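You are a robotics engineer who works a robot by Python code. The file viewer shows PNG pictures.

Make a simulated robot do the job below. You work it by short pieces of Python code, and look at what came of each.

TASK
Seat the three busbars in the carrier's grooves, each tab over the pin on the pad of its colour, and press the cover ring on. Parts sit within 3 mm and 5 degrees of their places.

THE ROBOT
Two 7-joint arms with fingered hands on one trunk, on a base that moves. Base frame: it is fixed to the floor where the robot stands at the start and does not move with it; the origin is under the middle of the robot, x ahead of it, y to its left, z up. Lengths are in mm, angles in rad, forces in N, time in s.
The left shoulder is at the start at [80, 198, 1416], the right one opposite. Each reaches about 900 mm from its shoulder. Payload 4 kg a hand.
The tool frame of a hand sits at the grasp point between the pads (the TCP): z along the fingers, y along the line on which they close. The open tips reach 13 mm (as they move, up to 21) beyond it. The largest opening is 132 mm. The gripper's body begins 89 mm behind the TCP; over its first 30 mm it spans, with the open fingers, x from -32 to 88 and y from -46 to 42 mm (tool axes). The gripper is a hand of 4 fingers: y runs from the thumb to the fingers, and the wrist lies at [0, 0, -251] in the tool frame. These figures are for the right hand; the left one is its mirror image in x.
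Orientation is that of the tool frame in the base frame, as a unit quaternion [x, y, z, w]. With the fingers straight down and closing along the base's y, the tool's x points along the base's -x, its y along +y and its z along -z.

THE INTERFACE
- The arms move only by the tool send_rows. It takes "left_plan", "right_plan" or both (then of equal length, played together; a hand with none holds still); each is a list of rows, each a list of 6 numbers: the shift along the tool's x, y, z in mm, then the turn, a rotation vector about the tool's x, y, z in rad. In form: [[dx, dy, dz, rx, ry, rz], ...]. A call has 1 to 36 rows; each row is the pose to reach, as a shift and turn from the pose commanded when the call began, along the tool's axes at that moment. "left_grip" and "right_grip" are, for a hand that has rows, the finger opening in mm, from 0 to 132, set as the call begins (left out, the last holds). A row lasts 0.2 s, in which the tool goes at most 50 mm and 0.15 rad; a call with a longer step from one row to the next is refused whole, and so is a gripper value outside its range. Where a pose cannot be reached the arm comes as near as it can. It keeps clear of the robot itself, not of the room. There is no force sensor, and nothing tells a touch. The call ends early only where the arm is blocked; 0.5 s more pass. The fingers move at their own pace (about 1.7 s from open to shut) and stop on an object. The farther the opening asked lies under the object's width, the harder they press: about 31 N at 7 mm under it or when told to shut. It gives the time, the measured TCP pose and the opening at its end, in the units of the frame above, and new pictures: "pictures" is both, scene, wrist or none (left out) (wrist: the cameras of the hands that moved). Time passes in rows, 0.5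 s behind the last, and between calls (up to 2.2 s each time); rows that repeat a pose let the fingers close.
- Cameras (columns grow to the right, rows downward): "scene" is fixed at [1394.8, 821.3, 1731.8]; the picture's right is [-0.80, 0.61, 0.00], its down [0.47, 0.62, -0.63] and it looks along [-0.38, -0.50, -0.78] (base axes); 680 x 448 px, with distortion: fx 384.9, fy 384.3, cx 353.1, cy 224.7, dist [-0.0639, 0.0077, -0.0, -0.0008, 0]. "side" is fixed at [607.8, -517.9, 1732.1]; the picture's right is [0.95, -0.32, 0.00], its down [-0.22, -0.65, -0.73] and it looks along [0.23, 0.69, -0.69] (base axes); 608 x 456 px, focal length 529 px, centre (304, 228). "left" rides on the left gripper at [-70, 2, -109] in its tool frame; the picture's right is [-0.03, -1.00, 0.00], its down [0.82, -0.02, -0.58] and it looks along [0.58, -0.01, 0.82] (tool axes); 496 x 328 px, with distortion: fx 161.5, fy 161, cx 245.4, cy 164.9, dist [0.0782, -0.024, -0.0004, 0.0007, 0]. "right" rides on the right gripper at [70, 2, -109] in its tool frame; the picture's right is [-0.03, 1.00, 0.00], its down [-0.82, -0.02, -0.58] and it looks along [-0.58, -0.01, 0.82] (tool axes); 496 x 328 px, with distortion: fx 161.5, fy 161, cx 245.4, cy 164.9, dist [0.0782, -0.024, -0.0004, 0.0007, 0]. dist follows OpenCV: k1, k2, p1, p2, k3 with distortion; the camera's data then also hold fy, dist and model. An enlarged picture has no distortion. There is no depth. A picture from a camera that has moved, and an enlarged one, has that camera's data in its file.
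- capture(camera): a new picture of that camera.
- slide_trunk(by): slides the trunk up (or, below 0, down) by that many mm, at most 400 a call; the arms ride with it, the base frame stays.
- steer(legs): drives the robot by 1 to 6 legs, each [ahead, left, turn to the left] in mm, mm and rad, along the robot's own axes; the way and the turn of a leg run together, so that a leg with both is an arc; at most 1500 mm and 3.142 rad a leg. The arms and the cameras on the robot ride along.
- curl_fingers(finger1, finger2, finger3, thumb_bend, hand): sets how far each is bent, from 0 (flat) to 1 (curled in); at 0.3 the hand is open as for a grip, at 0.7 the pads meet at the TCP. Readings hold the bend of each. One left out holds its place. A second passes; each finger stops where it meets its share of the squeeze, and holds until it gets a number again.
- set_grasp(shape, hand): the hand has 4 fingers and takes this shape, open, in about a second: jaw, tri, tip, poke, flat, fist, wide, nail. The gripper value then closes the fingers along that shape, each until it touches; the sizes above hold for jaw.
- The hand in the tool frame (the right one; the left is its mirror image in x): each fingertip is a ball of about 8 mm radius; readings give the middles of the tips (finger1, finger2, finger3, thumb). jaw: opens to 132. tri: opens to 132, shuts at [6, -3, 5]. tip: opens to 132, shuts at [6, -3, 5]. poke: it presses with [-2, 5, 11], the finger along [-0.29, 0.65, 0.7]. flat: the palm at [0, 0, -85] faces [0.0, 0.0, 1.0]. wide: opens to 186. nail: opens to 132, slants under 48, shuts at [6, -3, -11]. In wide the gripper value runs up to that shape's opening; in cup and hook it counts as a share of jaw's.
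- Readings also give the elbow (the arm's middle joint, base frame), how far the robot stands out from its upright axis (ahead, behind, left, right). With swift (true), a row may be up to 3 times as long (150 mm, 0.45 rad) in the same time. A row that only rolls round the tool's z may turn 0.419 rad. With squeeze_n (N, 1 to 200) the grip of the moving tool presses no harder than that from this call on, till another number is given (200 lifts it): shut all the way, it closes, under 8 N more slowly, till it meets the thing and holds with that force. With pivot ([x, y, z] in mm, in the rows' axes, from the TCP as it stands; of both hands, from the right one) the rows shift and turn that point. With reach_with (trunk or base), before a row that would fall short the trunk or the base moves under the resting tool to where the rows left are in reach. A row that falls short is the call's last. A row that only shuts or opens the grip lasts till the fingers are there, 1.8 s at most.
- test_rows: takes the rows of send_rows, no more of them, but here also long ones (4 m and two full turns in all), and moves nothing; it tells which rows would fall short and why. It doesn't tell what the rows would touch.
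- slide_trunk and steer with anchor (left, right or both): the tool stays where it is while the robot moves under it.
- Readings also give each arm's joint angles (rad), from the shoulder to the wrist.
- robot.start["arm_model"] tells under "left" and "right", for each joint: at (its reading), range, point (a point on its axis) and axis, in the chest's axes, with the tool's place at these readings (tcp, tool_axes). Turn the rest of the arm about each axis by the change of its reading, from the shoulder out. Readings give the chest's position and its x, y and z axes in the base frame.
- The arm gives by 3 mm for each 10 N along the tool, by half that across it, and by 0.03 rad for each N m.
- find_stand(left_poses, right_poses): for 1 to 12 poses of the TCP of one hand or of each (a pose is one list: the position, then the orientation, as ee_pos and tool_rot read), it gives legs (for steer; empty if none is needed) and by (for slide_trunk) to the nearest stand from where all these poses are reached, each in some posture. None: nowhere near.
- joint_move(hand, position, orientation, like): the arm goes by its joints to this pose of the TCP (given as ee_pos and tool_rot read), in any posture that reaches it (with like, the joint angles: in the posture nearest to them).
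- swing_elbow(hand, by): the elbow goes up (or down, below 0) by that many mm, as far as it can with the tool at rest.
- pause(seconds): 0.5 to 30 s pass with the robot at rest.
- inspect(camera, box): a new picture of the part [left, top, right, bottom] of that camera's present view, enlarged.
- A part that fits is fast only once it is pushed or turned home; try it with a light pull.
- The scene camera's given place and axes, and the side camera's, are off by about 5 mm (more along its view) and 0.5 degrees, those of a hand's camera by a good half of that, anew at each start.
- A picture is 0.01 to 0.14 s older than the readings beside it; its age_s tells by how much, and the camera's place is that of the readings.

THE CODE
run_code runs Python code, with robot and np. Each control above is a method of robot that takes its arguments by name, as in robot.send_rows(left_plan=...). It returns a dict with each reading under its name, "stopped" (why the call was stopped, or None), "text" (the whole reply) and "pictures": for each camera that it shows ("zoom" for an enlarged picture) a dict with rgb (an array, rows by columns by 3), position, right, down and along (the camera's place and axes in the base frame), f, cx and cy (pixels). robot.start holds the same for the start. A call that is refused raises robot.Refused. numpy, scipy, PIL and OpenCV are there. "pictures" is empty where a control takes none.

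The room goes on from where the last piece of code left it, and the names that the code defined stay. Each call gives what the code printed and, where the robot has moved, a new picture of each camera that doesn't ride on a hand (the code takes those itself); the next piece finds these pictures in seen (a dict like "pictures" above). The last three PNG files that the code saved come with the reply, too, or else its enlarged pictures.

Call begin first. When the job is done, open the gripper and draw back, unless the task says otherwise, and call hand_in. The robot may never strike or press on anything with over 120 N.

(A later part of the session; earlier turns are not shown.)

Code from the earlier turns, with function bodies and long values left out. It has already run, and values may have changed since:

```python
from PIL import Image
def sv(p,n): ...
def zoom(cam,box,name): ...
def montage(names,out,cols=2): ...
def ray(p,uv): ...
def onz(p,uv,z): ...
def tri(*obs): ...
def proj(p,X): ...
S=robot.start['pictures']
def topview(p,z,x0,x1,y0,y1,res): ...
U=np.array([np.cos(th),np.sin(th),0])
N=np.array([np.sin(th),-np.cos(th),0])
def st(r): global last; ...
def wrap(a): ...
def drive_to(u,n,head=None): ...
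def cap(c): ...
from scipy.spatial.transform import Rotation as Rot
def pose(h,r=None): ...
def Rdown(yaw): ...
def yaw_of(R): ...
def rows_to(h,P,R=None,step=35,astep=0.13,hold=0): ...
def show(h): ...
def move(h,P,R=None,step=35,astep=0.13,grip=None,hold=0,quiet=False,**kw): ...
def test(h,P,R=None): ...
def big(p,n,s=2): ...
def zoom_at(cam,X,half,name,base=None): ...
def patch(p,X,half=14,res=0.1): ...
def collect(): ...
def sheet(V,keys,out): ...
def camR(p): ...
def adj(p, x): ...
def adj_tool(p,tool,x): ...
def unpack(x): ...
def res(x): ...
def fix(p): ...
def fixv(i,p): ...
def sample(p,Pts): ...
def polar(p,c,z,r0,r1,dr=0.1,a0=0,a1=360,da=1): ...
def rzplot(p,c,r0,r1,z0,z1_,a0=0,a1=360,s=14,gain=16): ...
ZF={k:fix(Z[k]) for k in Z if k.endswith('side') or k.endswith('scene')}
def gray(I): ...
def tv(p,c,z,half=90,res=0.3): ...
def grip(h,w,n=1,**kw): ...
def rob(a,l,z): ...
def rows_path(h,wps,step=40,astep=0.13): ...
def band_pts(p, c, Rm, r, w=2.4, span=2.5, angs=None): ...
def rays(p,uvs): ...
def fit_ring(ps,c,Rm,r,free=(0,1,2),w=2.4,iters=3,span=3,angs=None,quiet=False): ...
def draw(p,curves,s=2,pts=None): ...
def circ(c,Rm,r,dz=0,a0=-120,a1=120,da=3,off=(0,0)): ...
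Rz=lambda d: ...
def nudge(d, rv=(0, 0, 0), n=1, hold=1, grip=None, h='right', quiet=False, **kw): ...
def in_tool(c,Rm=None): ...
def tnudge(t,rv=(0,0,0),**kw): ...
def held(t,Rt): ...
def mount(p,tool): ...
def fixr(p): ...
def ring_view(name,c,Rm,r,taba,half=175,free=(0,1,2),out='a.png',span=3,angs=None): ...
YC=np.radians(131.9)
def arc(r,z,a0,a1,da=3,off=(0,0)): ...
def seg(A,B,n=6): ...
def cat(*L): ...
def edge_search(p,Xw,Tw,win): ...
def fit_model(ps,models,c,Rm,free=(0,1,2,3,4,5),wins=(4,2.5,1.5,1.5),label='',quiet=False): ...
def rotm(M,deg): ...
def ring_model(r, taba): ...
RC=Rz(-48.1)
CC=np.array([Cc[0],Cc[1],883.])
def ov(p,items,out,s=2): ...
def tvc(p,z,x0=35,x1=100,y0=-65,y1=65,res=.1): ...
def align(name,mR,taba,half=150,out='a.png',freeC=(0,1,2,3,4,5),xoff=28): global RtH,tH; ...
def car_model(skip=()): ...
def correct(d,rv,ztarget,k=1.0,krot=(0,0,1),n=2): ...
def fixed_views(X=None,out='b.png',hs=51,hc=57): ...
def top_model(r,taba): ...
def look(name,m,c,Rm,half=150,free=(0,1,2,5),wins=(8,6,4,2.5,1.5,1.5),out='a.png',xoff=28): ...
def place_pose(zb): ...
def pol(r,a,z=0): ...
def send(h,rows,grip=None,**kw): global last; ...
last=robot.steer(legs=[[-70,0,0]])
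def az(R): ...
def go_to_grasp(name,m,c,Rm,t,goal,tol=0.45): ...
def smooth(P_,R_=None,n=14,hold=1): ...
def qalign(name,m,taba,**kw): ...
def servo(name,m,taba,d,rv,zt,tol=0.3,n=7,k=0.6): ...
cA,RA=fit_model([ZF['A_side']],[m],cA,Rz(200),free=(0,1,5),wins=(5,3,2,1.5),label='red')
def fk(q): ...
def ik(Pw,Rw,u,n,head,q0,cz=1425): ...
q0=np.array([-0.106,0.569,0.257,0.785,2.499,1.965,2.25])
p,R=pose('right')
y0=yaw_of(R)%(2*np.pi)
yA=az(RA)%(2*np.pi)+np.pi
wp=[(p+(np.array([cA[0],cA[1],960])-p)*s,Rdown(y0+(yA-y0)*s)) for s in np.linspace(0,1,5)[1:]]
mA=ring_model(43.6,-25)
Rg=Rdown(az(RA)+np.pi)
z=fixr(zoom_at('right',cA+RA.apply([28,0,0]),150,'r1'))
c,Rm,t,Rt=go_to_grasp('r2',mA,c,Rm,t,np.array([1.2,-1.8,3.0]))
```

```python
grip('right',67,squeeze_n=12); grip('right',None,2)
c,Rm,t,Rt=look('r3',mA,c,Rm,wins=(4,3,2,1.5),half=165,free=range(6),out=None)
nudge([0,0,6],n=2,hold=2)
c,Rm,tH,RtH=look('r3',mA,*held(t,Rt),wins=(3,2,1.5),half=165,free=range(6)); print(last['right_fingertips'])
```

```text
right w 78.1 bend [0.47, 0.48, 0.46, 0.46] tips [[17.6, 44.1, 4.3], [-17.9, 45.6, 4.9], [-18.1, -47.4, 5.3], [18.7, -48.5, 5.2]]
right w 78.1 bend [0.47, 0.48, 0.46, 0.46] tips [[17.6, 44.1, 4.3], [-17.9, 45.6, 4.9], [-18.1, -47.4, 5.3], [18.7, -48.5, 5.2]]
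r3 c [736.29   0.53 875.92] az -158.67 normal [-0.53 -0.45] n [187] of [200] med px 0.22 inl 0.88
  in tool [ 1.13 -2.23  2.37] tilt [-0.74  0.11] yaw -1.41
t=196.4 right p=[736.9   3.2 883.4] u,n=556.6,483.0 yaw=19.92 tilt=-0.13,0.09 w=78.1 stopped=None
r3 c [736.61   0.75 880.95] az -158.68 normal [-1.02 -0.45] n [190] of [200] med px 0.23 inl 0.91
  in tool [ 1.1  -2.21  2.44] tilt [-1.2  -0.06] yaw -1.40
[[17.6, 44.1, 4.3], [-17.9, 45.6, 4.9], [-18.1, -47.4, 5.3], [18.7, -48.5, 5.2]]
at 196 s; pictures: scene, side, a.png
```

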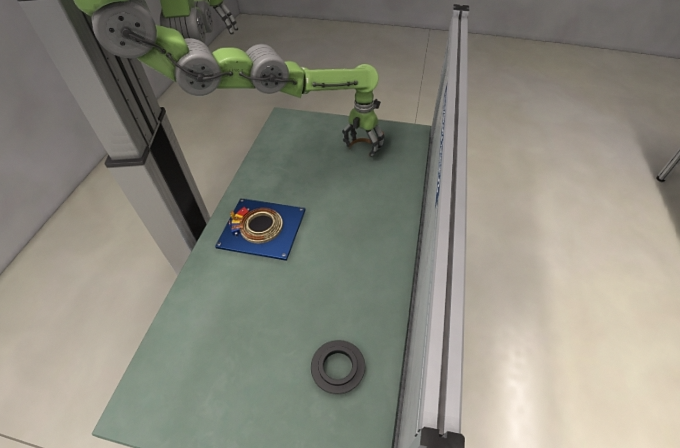

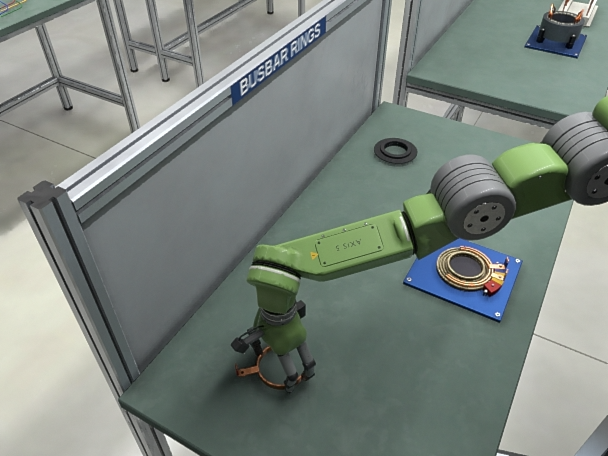

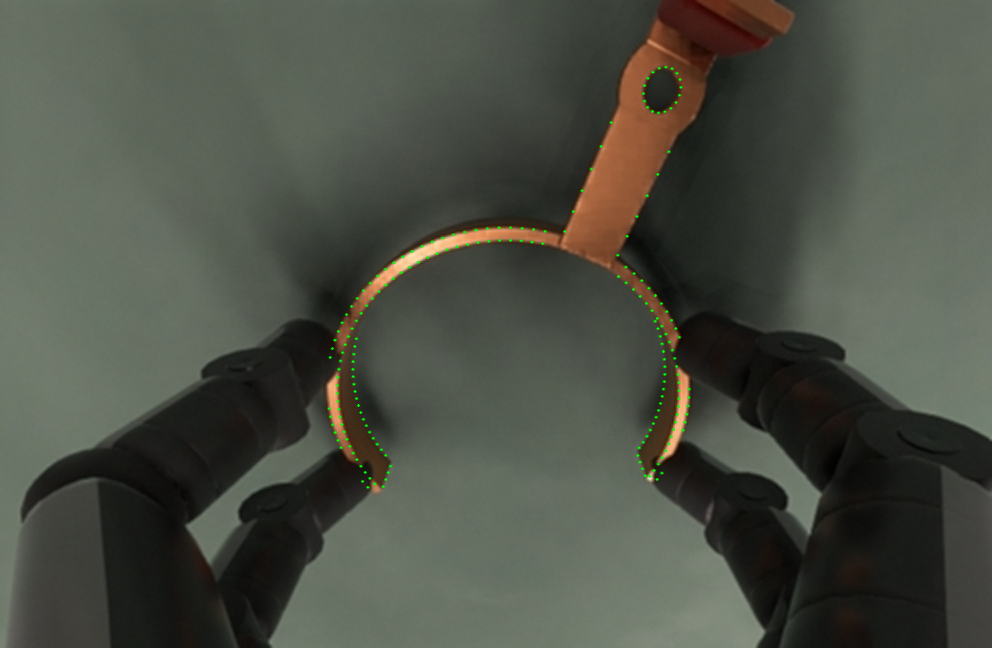

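```python
p,R=pose('right'); smooth([p[0],p[1],890],R,n=3)
Pm=735*U+590*N+[0,0,890]; p,R=pose('right')
for s_,yw in[(0.33,297),(0.66,214),(1,131.9)]:
    smooth(p+(Pm-p)*s_,Rdown(np.radians(yw)),n=20)
    c,Rm,tH,RtH=look('r4',mA,*held(tH,RtH),wins=(3,2,1.5),half=165,free=range(6)); print(last['right_joint angles'])
    assert last['right_gripper_width']>75 and tH[2]<3.2
```

```text
t=197.7 right p=[736.5   3.  890. ] u,n=556.1,482.9 yaw=19.92 tilt=-0.13,0.09 w=78.1 stopped=None
t=202.0 right p=[805.3  14.9 891. ] u,n=615.7,519.2 yaw=-63.24 tilt=0.01,-0.41 w=78.1 stopped=None
r4 c [802.65  14.82 888.65] az 118.08 normal [-0.98  1.27] n [180] of [200] med px 0.32 inl 0.75
  in tool [ 1.14 -2.4   2.35] tilt [-1.2   0.48] yaw -1.32
[-0.356, 0.225, 0.691, 0.649, 2.538, 1.901, -1.283]
t=206.5 right p=[870.   28.7 889.2] u,n=673.5,551.5 yaw=-145.45 tilt=-0.11,-0.03 w=78.0 stopped=None
r4 c [869.61  31.14 886.65] az 36.00 normal [1.37 0.93] n [178] of [200] med px 0.35 inl 0.78
  in tool [ 1.07 -2.22  2.55] tilt [-1.55  0.02] yaw -1.45
[-0.298, -0.033, 0.717, 1.0, 2.44, 2.072, 0.007]
t=210.9 right p=[943.6  39.1 891.2] u,n=735.7,592.1 yaw=131.74 tilt=0.13,0.57 w=78.0 stopped=None
r4 c [946.    39.74 889.06] az -46.69 normal [ 0.84 -1.83] n [179] of [200] med px 0.13 inl 0.85
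  in tool [ 1.13 -2.19  2.15] tilt [-1.59 -0.11] yaw -1.56
[-0.227, -0.229, 0.654, 1.346, 2.347, 2.213, 1.295]
at 211 s; pictures: scene, side, a.png
```

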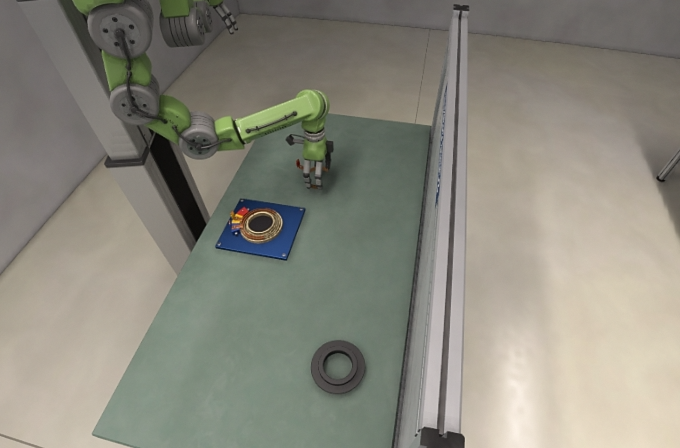

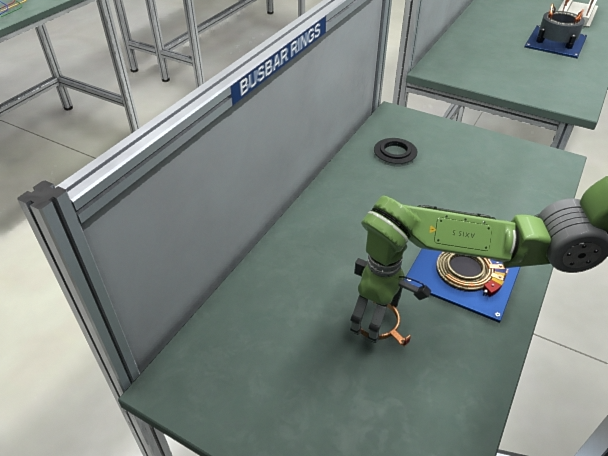

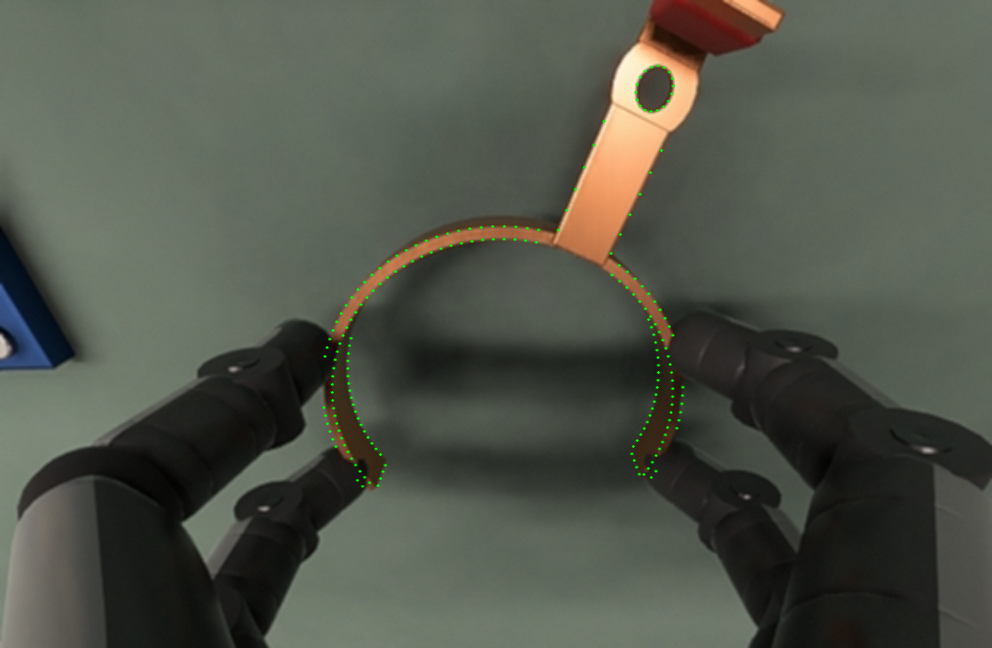

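```python
x,y,h=last['robot x, y, heading']; T=885*U+1098*N; dd=T[:2]-np.array([x,y])
legs=[[float(dd@[np.cos(h),np.sin(h)]),float(dd@[-np.sin(h),np.cos(h)]),0],[0,0,float(wrap(np.radians(134)-h))]]
last=robot.steer(legs=legs,anchor='right'); st(last); show('right')
c,Rm,tH,RtH=look('r4',mA,*held(tH,RtH),wins=(3,2,1.5),half=165,free=range(6)); print(last['right_joint angles'])
P_,R_=place_pose(42); p,R=pose('right')
print(robot.test_rows(right_plan=rows_path('right',[([p[0],p[1],P_[2]],R_),(P_,R_),(P_-[0,0,42],R_)]))['text'])
```

```text
t 216.4 stopped None base (1383.3, -250.5, 2.332) u,n 876 1100
t=216.4 right p=[942.9  41.5 890.4] u,n=736.8,589.9 yaw=131.48 tilt=0.41,0.07 w=78.0 stopped=None
r4 c [945.28  42.11 887.93] az -46.95 normal [ 0.19 -1.34] n [173] of [200] med px 0.14 inl 0.83
  in tool [ 1.11 -2.17  2.49] tilt [-1.34 -0.4 ] yaw -1.56
[-0.637, 0.545, 0.257, 0.75, 2.536, 1.887, 1.639]
every row is in reach
right fingertips at the last pose, as now bent (base frame): [[1160.0, 59.0, 894.0], [1137.0, 87.0, 893.0], [1208.0, 147.0, 892.0], [1233.0, 119.0, 893.0]]
at 216 s; pictures: scene, side, a.png
```

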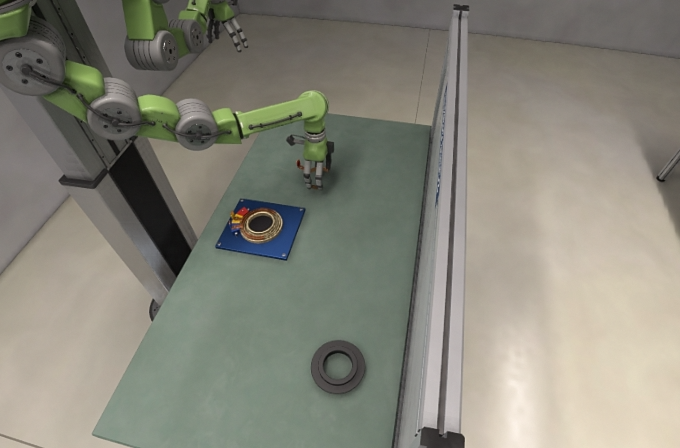

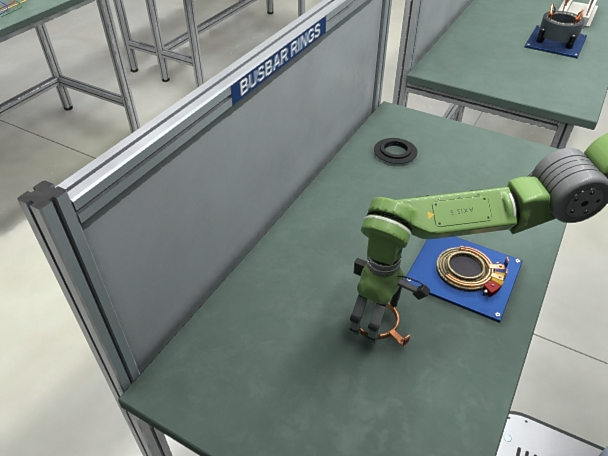

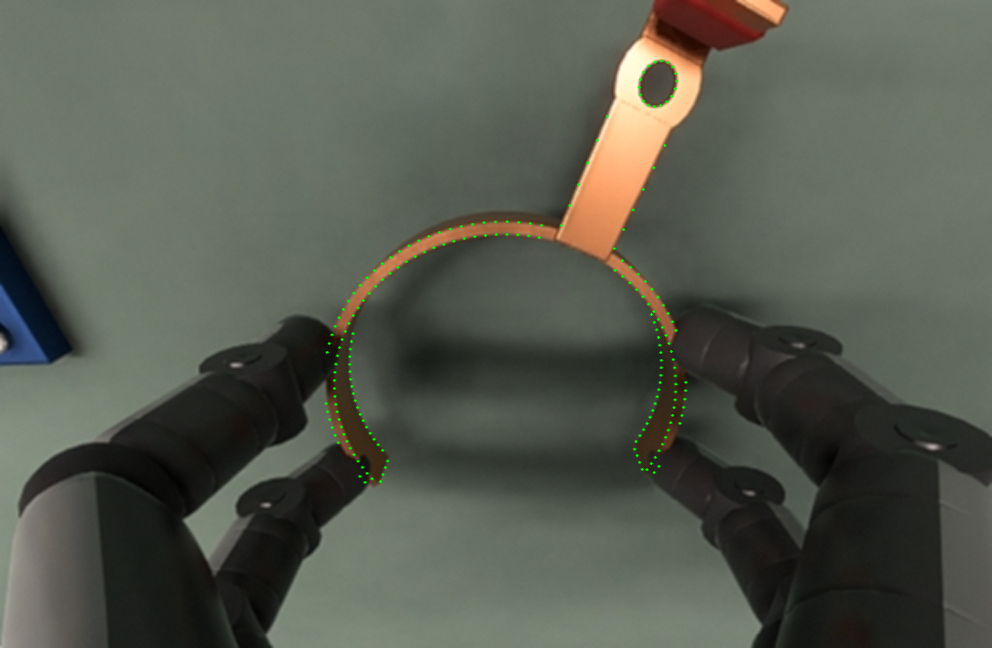

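```python
def place_pose(zb,k=1.0):
    Rl=RC*RtH.inv(); Rf=Rdown(yaw_of(Rl)); Rt_=Rf*Rot.from_rotvec((Rf.inv()*Rl).as_rotvec()*k)
    return CC+[0,0,14+zb]-Rt_.apply(tH),Rt_
P_,R_=place_pose(42,0.5); p,R=pose('right')
smooth([p[0],p[1],P_[2]],R_,n=8,hold=0)
smooth(P_,R_,n=22,hold=0); assert last['right_gripper_width']>75
P_,R_=place_pose(15,0.5); smooth(P_,R_,n=6,hold=2)
d,rv=align('r5',mA,-25,half=160,freeC=(0,1,2,5))
```

```text
t=218.4 right p=[942.6  40.8 939.7] u,n=736.1,590.2 yaw=130.71 tilt=0.06,-0.41 w=78.0 stopped=None
t=223.1 right p=[1184.4  101.5  942. ] u,n=958.0,703.8 yaw=130.20 tilt=0.13,-0.82 w=78.0 stopped=None
t=224.8 right p=[1181.5  101.5  916.5] u,n=955.8,701.9 yaw=130.10 tilt=0.28,-0.76 w=78.0 stopped=None
ring c [1183.93  102.05  913.65] az -48.30 normal [ 0.37 -0.  ] n [189] of [200] med px 0.25 inl 0.82
  in tool [ 1.1  -2.23  2.85] [-1.  0.]
carrier c [1184.4   103.75  882.63] az -48.36 normal [0. 0.] n [141] of [162] med px 0.19 inl 0.78
  ring bottom vs groove mouth (carrier axes) [ 0.89 -1.55 17.02] rot deg [-0.27  0.24  0.06]
at 225 s; pictures: scene, side, a.png
```

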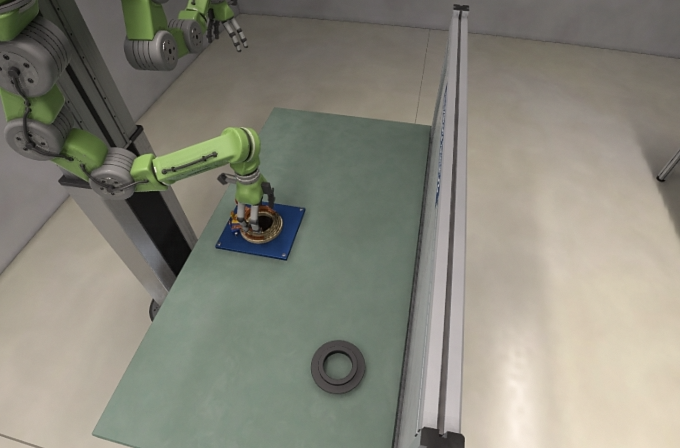

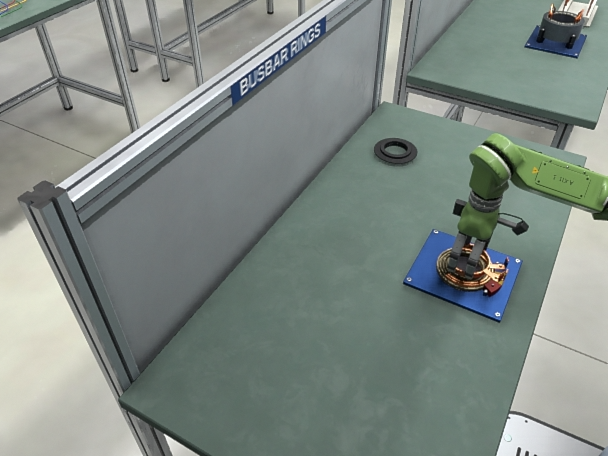

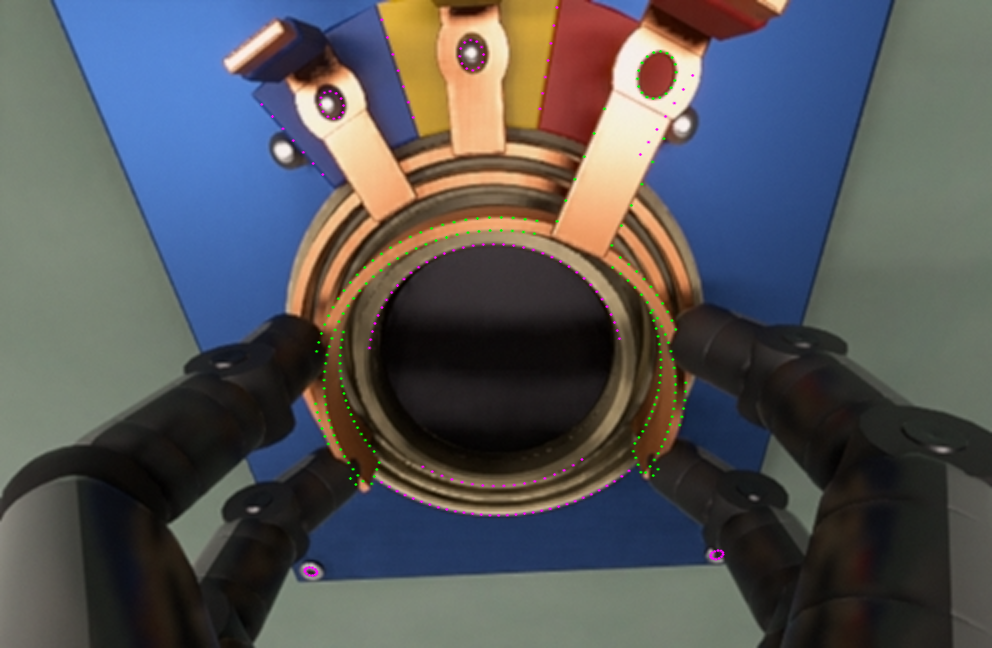

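```python
correct(d,rv,11.5,krot=(0,0,0),n=2); d,rv=qalign('r6',mA,-25)
assert max(abs(d[0]),abs(d[1]))<1.8
correct(d,rv,6,k=0.7,krot=(0,0,0),n=2); d,rv=qalign('r6',mA,-25)
d,rv=servo('r7',mA,-25,d,rv,4.2)
fs,fc=fixed_views()
```

```text
t=225.7 right p=[1183.6  102.8  911.1] u,n=958.3,702.3 yaw=130.10 tilt=0.28,-0.76 w=78.0 stopped=None
d [-0.62  0.36 11.16] rot [-0.29  0.62  0.  ] in tool [ 1.12 -2.24  2.76] w 78.0
t=226.6 right p=[1183.3  103.3  903.6] u,n=958.4,701.7 yaw=130.10 tilt=-0.03,-0.87 w=78.0 stopped=None
d [0.26 0.08 5.44] rot [-0.52  0.07  0.18] in tool [ 1.08 -2.22  2.93] w 78.0
d [-0.14  0.32  4.79] rot [-0.32 -0.1   0.1 ] in tool [ 1.16 -2.25  2.99] w 78.0
d [ 0.21 -0.5   4.21] rot [-0.25 -0.01  0.11] in tool [ 1.18 -2.24  2.96] w 78.0
d [ 0.25 -0.48  4.17] rot [-0.22 -0.08  0.11] in tool [ 1.18 -2.23  2.99] w 78.0
d [0.51 0.77 4.6 ] rot [-0.2  -0.62  0.1 ] in tool [ 1.2  -2.29  3.06] w 78.0
d [-0.39 -0.3   4.12] rot [-0.29 -0.12  0.08] in tool [ 1.17 -2.23  3.01] w 78.0
d [-0.13 -0.03  3.52] rot [-0.24 -0.28  0.13] in tool [ 1.16 -2.23  3.09] w 78.0
d [0.34 0.29 4.33] rot [-0.23 -0.36  0.1 ] in tool [ 1.19 -2.25  3.07] w 78.0
at 232 s; pictures: scene, side, a.png, b.png
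```

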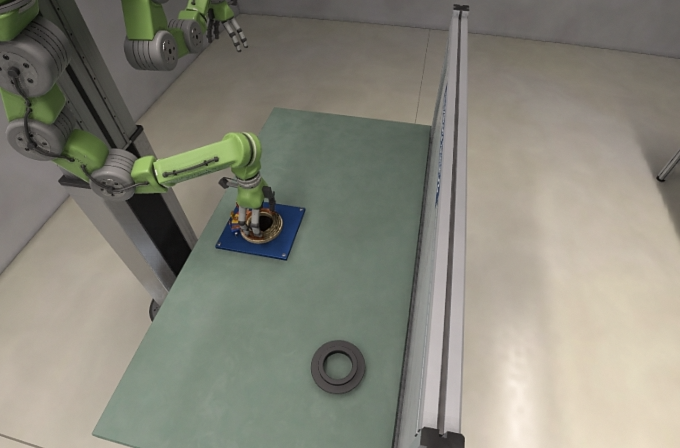

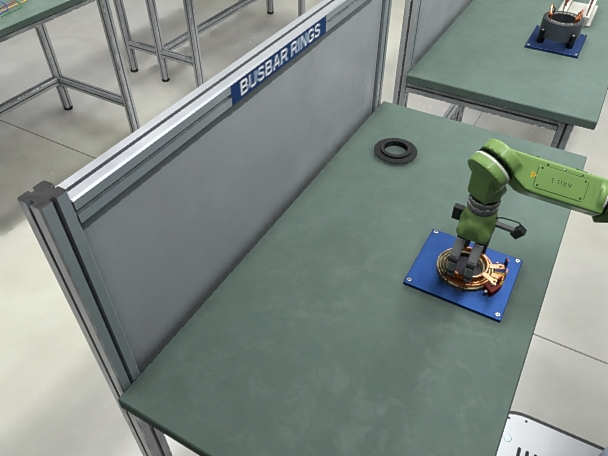

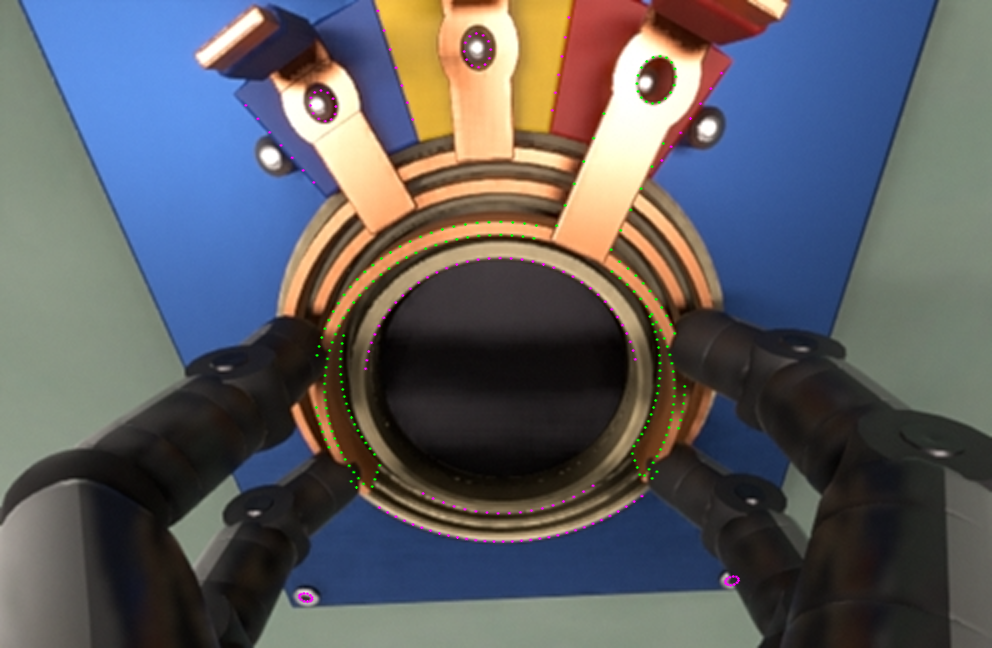

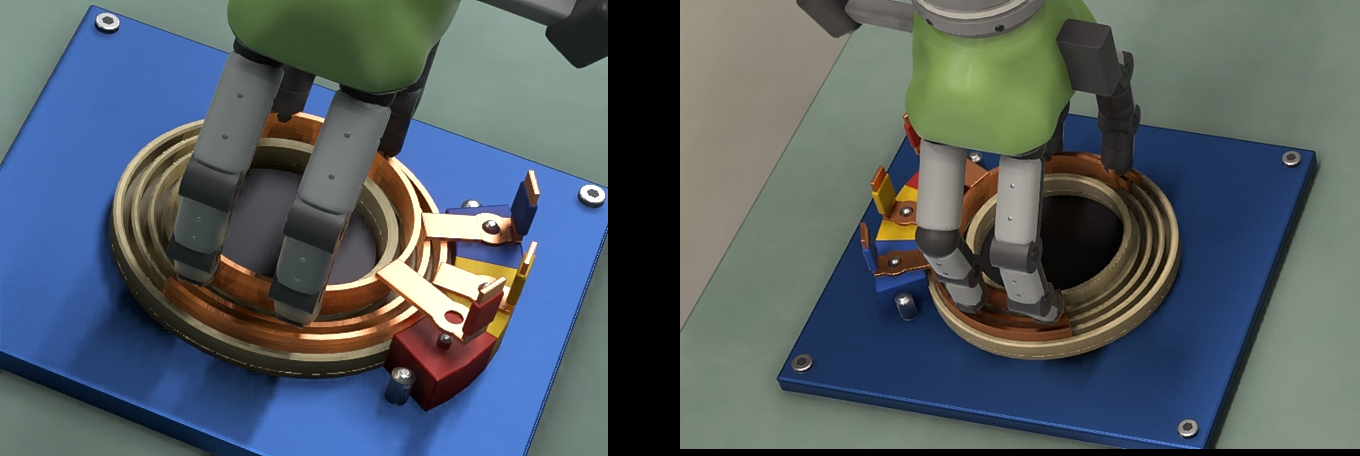

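```python
for i in range(5):
    z0=d[2]
    nudge(RC.apply([-d[0]*.4,-d[1]*.4,-1.0]),n=1,hold=2,quiet=True); d,rv=qalign('r8',mA,-25)
    if max(abs(d[0]),abs(d[1]))>0.8 or (d[2]<2 and z0-d[2]<0.4): break
print(last['right_fingertips'])
```

```text
d [0.25 0.25 4.36] rot [-0.27 -0.29  0.1 ] in tool [ 1.19 -2.25  3.03] w 78.0
d [-0.15 -0.54  3.05] rot [-0.2   0.04  0.12] in tool [ 1.17 -2.18  2.92] w 78.0
d [ 0.12 -0.31  2.3 ] rot [ 0.01 -0.08  0.16] in tool [ 1.16 -2.23  3.03] w 78.0
d [ 0.15 -0.29  2.17] rot [0.05 0.16 0.1 ] in tool [ 1.17 -2.23  3.1 ] w 78.0
d [ 0.04 -0.28  1.93] rot [-0.05  0.38  0.09] in tool [ 1.19 -2.24  3.08] w 77.9
[[17.6, 44.1, 4.3], [-17.9, 45.6, 4.9], [-18.1, -47.4, 5.3], [18.7, -48.5, 5.2]]
at 236 s; pictures: scene, side, a.png
```

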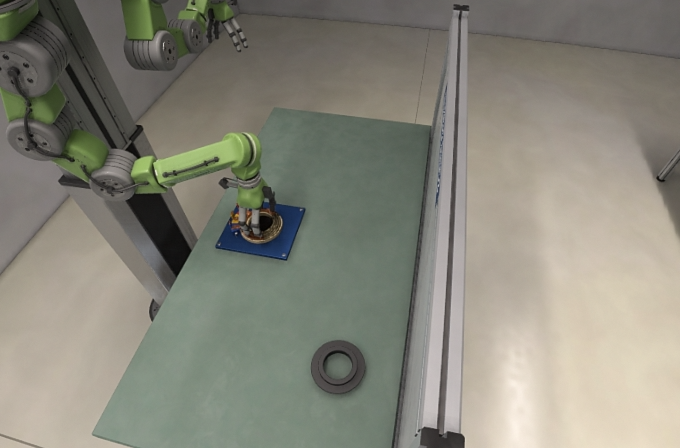

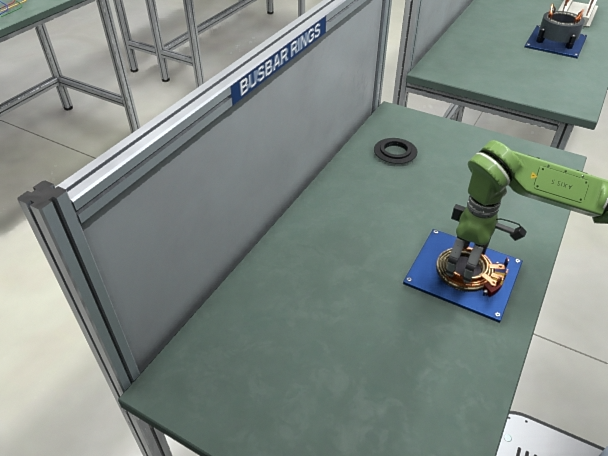

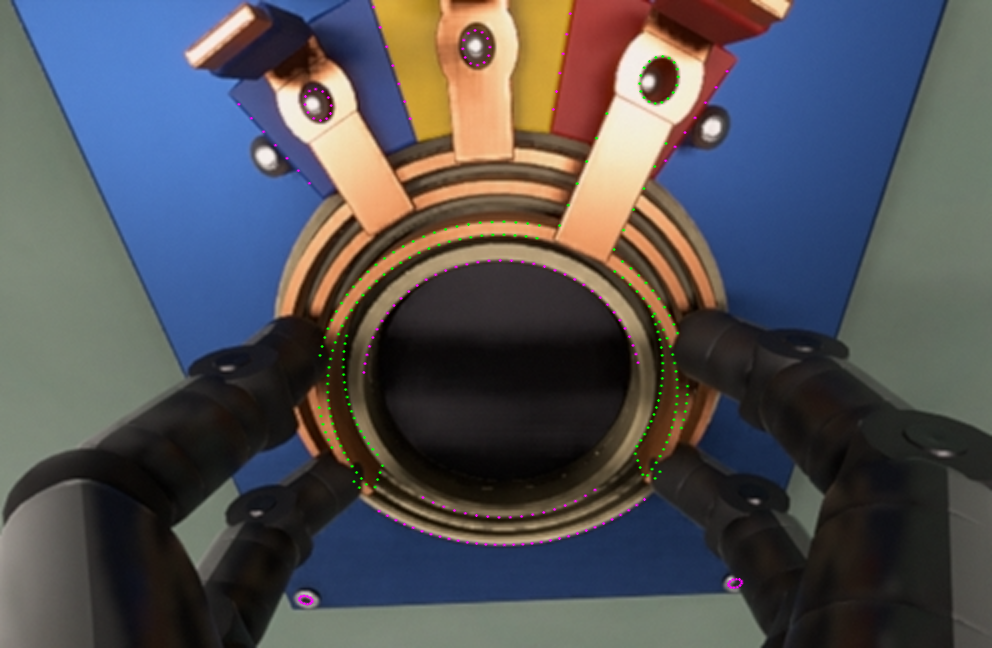

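```python
grip('right',88,2)
nudge([0,0,30],n=3,hold=1)
z=fixr(zoom_at('right',CC+RC.apply([30,0,0]),130,'r9')); big(z,'a.png')
fs,fc=fixed_views()
```

```text
right w 86.0 bend [0.45, 0.45, 0.43, 0.44] tips [[17.8, 50.0, 4.7], [-18.2, 49.5, 5.3], [-17.8, -52.5, 4.9], [19.1, -53.3, 6.2]]
t=239.0 right p=[1182.1  104.4  927.1] u,n=958.2,700.1 yaw=130.20 tilt=0.37,-0.55 w=89.4 stopped=None
at 239 s; pictures: scene, side, a.png, b.png
```

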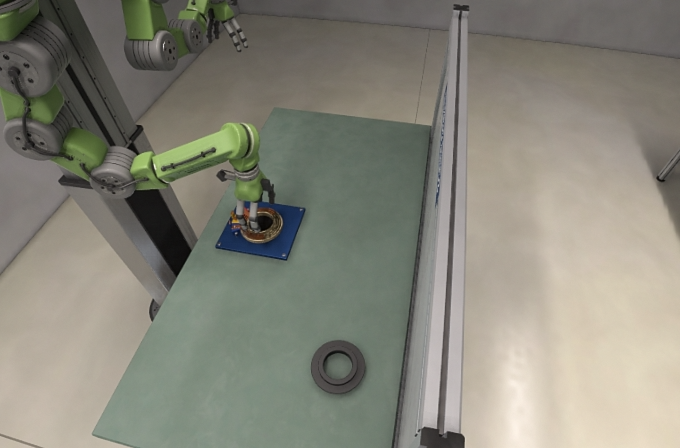

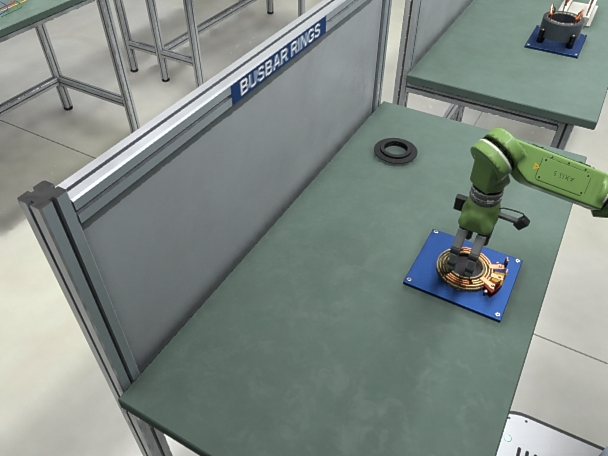

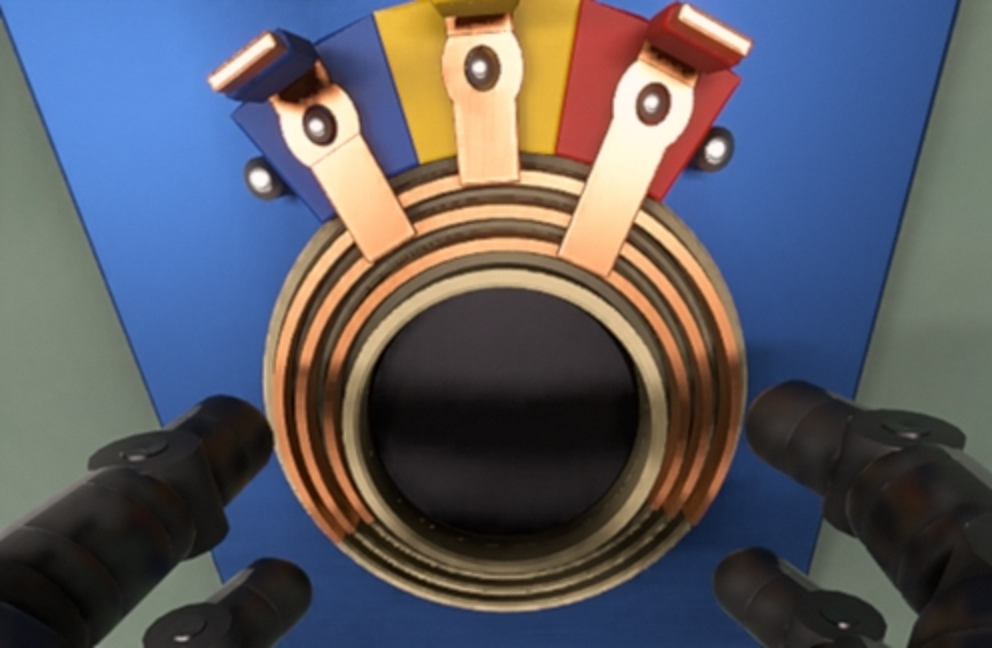

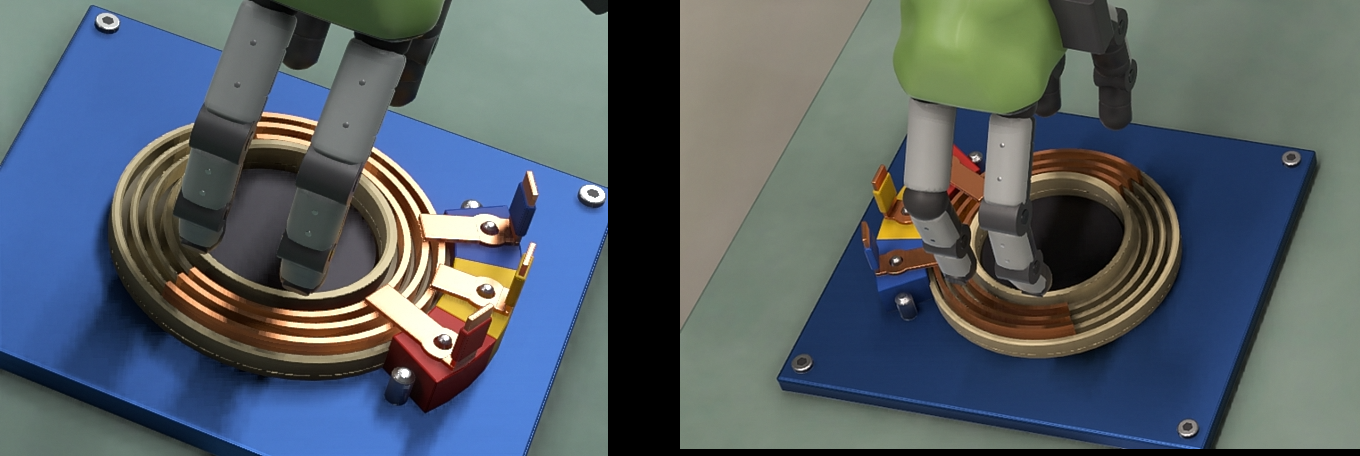

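```python
p,R=pose('right'); move('right',[p[0],p[1],1000],Rdown(YC),grip=120)
move('right',CC-150*N+40*U+[0,0,150],Rdown(YC))
fs,fc=fixed_views()
def rings_check(fs,fc,out='a.png'):
    it=[]
    for nm,r_,ta,col in[('yellow',55.6,0,(0,255,0)),('blue',49.6,25,(0,255,255)),('red',43.6,-25,(255,0,255))]:
        m=top_model(r_,ta); c,Rm=fit_model([fs,fc],[m,m],CC+[0,0,6],RC,wins=(2.5,2,1.5,1.5),label=nm); it.append((c+Rm.apply(m[0]),col))
        print('   top z at -120,0,120:',[(c+Rm.apply(pol(r_,a)))[2].round(1) for a in(-120,0,120)])
    Image.fromarray(np.hstack([draw(fs,it)[150:850,150:1150],draw(fc,it)[150:850,250:1100]])).save(out)
rings_check(fs,fc)
```

```text
t=240.6 right p=[1182.3  105.8 1001. ] u,n=959.3,699.2 yaw=131.84 tilt=0.13,-0.56 w=119.7 stopped=None
t=242.1 right p=[1118.   241.6 1034.4] u,n=1000.3,554.6 yaw=131.69 tilt=-0.01,0.26 w=119.7 stopped=None
yellow c [1184.67  102.53  888.91] az -47.86 normal [-0.11  0.31] n [156, 157] of [172, 172] med px 0.25 inl 0.85
   top z at -120,0,120: [np.float64(888.9), np.float64(889.2), np.float64(888.7)]
blue c [1185.25  102.92  888.97] az -48.21 normal [-0.22  0.29] n [164, 164] of [172, 172] med px 0.25 inl 0.89
   top z at -120,0,120: [np.float64(888.8), np.float64(889.3), np.float64(888.8)]
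red c [1184.81  102.68  889.05] az -48.33 normal [-0.07  0.09] n [172, 173] of [174, 174] med px 0.25 inl 0.80
   top z at -120,0,120: [np.float64(889.0), np.float64(889.1), np.float64(889.0)]
at 242 s; pictures: scene, side, b.png, a.png
```

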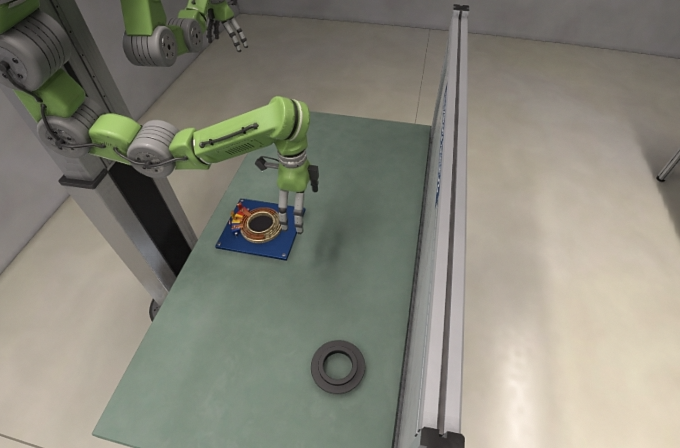

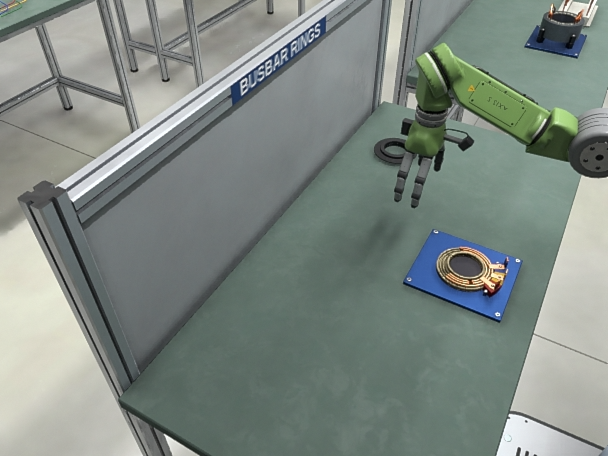

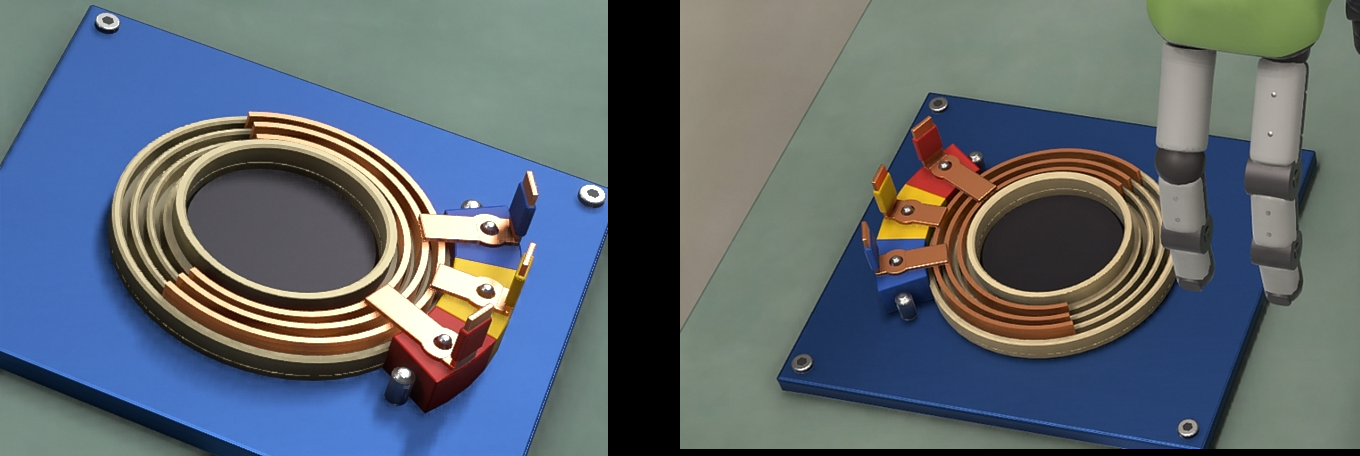

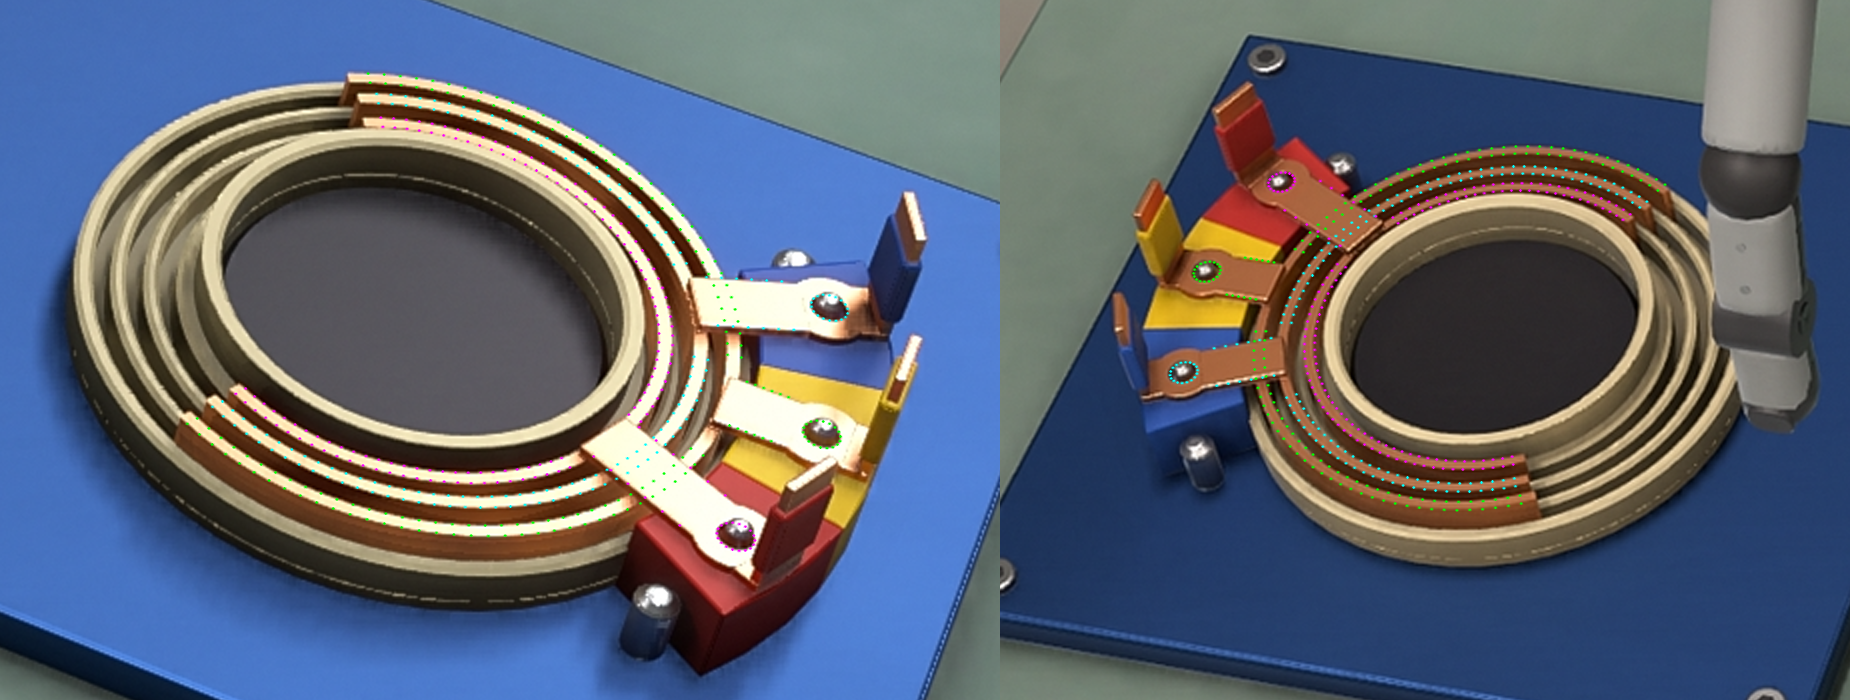

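```python
D0=np.array([1243.5,560.5,874.])
Image.fromarray(np.hstack([tv(ZF['D_scene'],D0,880,70,0.2),tv(ZF['D_side'],D0,880,70,0.2)])).save('b.png')
m=cat(arc(33.2,0,0,357),arc(43.3,0,0,357))
cD,_=fit_model([ZF['D_scene'],ZF['D_side']],[m,m],[1243,561,882],Rz(0),free=(0,1,2),wins=(10,8,6,4,2.5,1.5),label='cover')
ims=[rzplot(ZF[k],cD,26,70,856,892,gain=60) for k in('D_scene','D_side')]
Image.fromarray(np.hstack(ims)).save('a.png')
Image.fromarray(np.hstack([draw(ZF[k],[(cD+m[0],(0,255,0))])[:896,100:1100] for k in('D_scene','D_side')])).save('c.png')
```

```text
cover c [1242.85  559.94  877.21] az 0.00 normal [0. 0.] n [240, 103] of [240, 240] med px 0.51 inl 0.55
at 242 s; pictures: b.png, a.png, c.png
```

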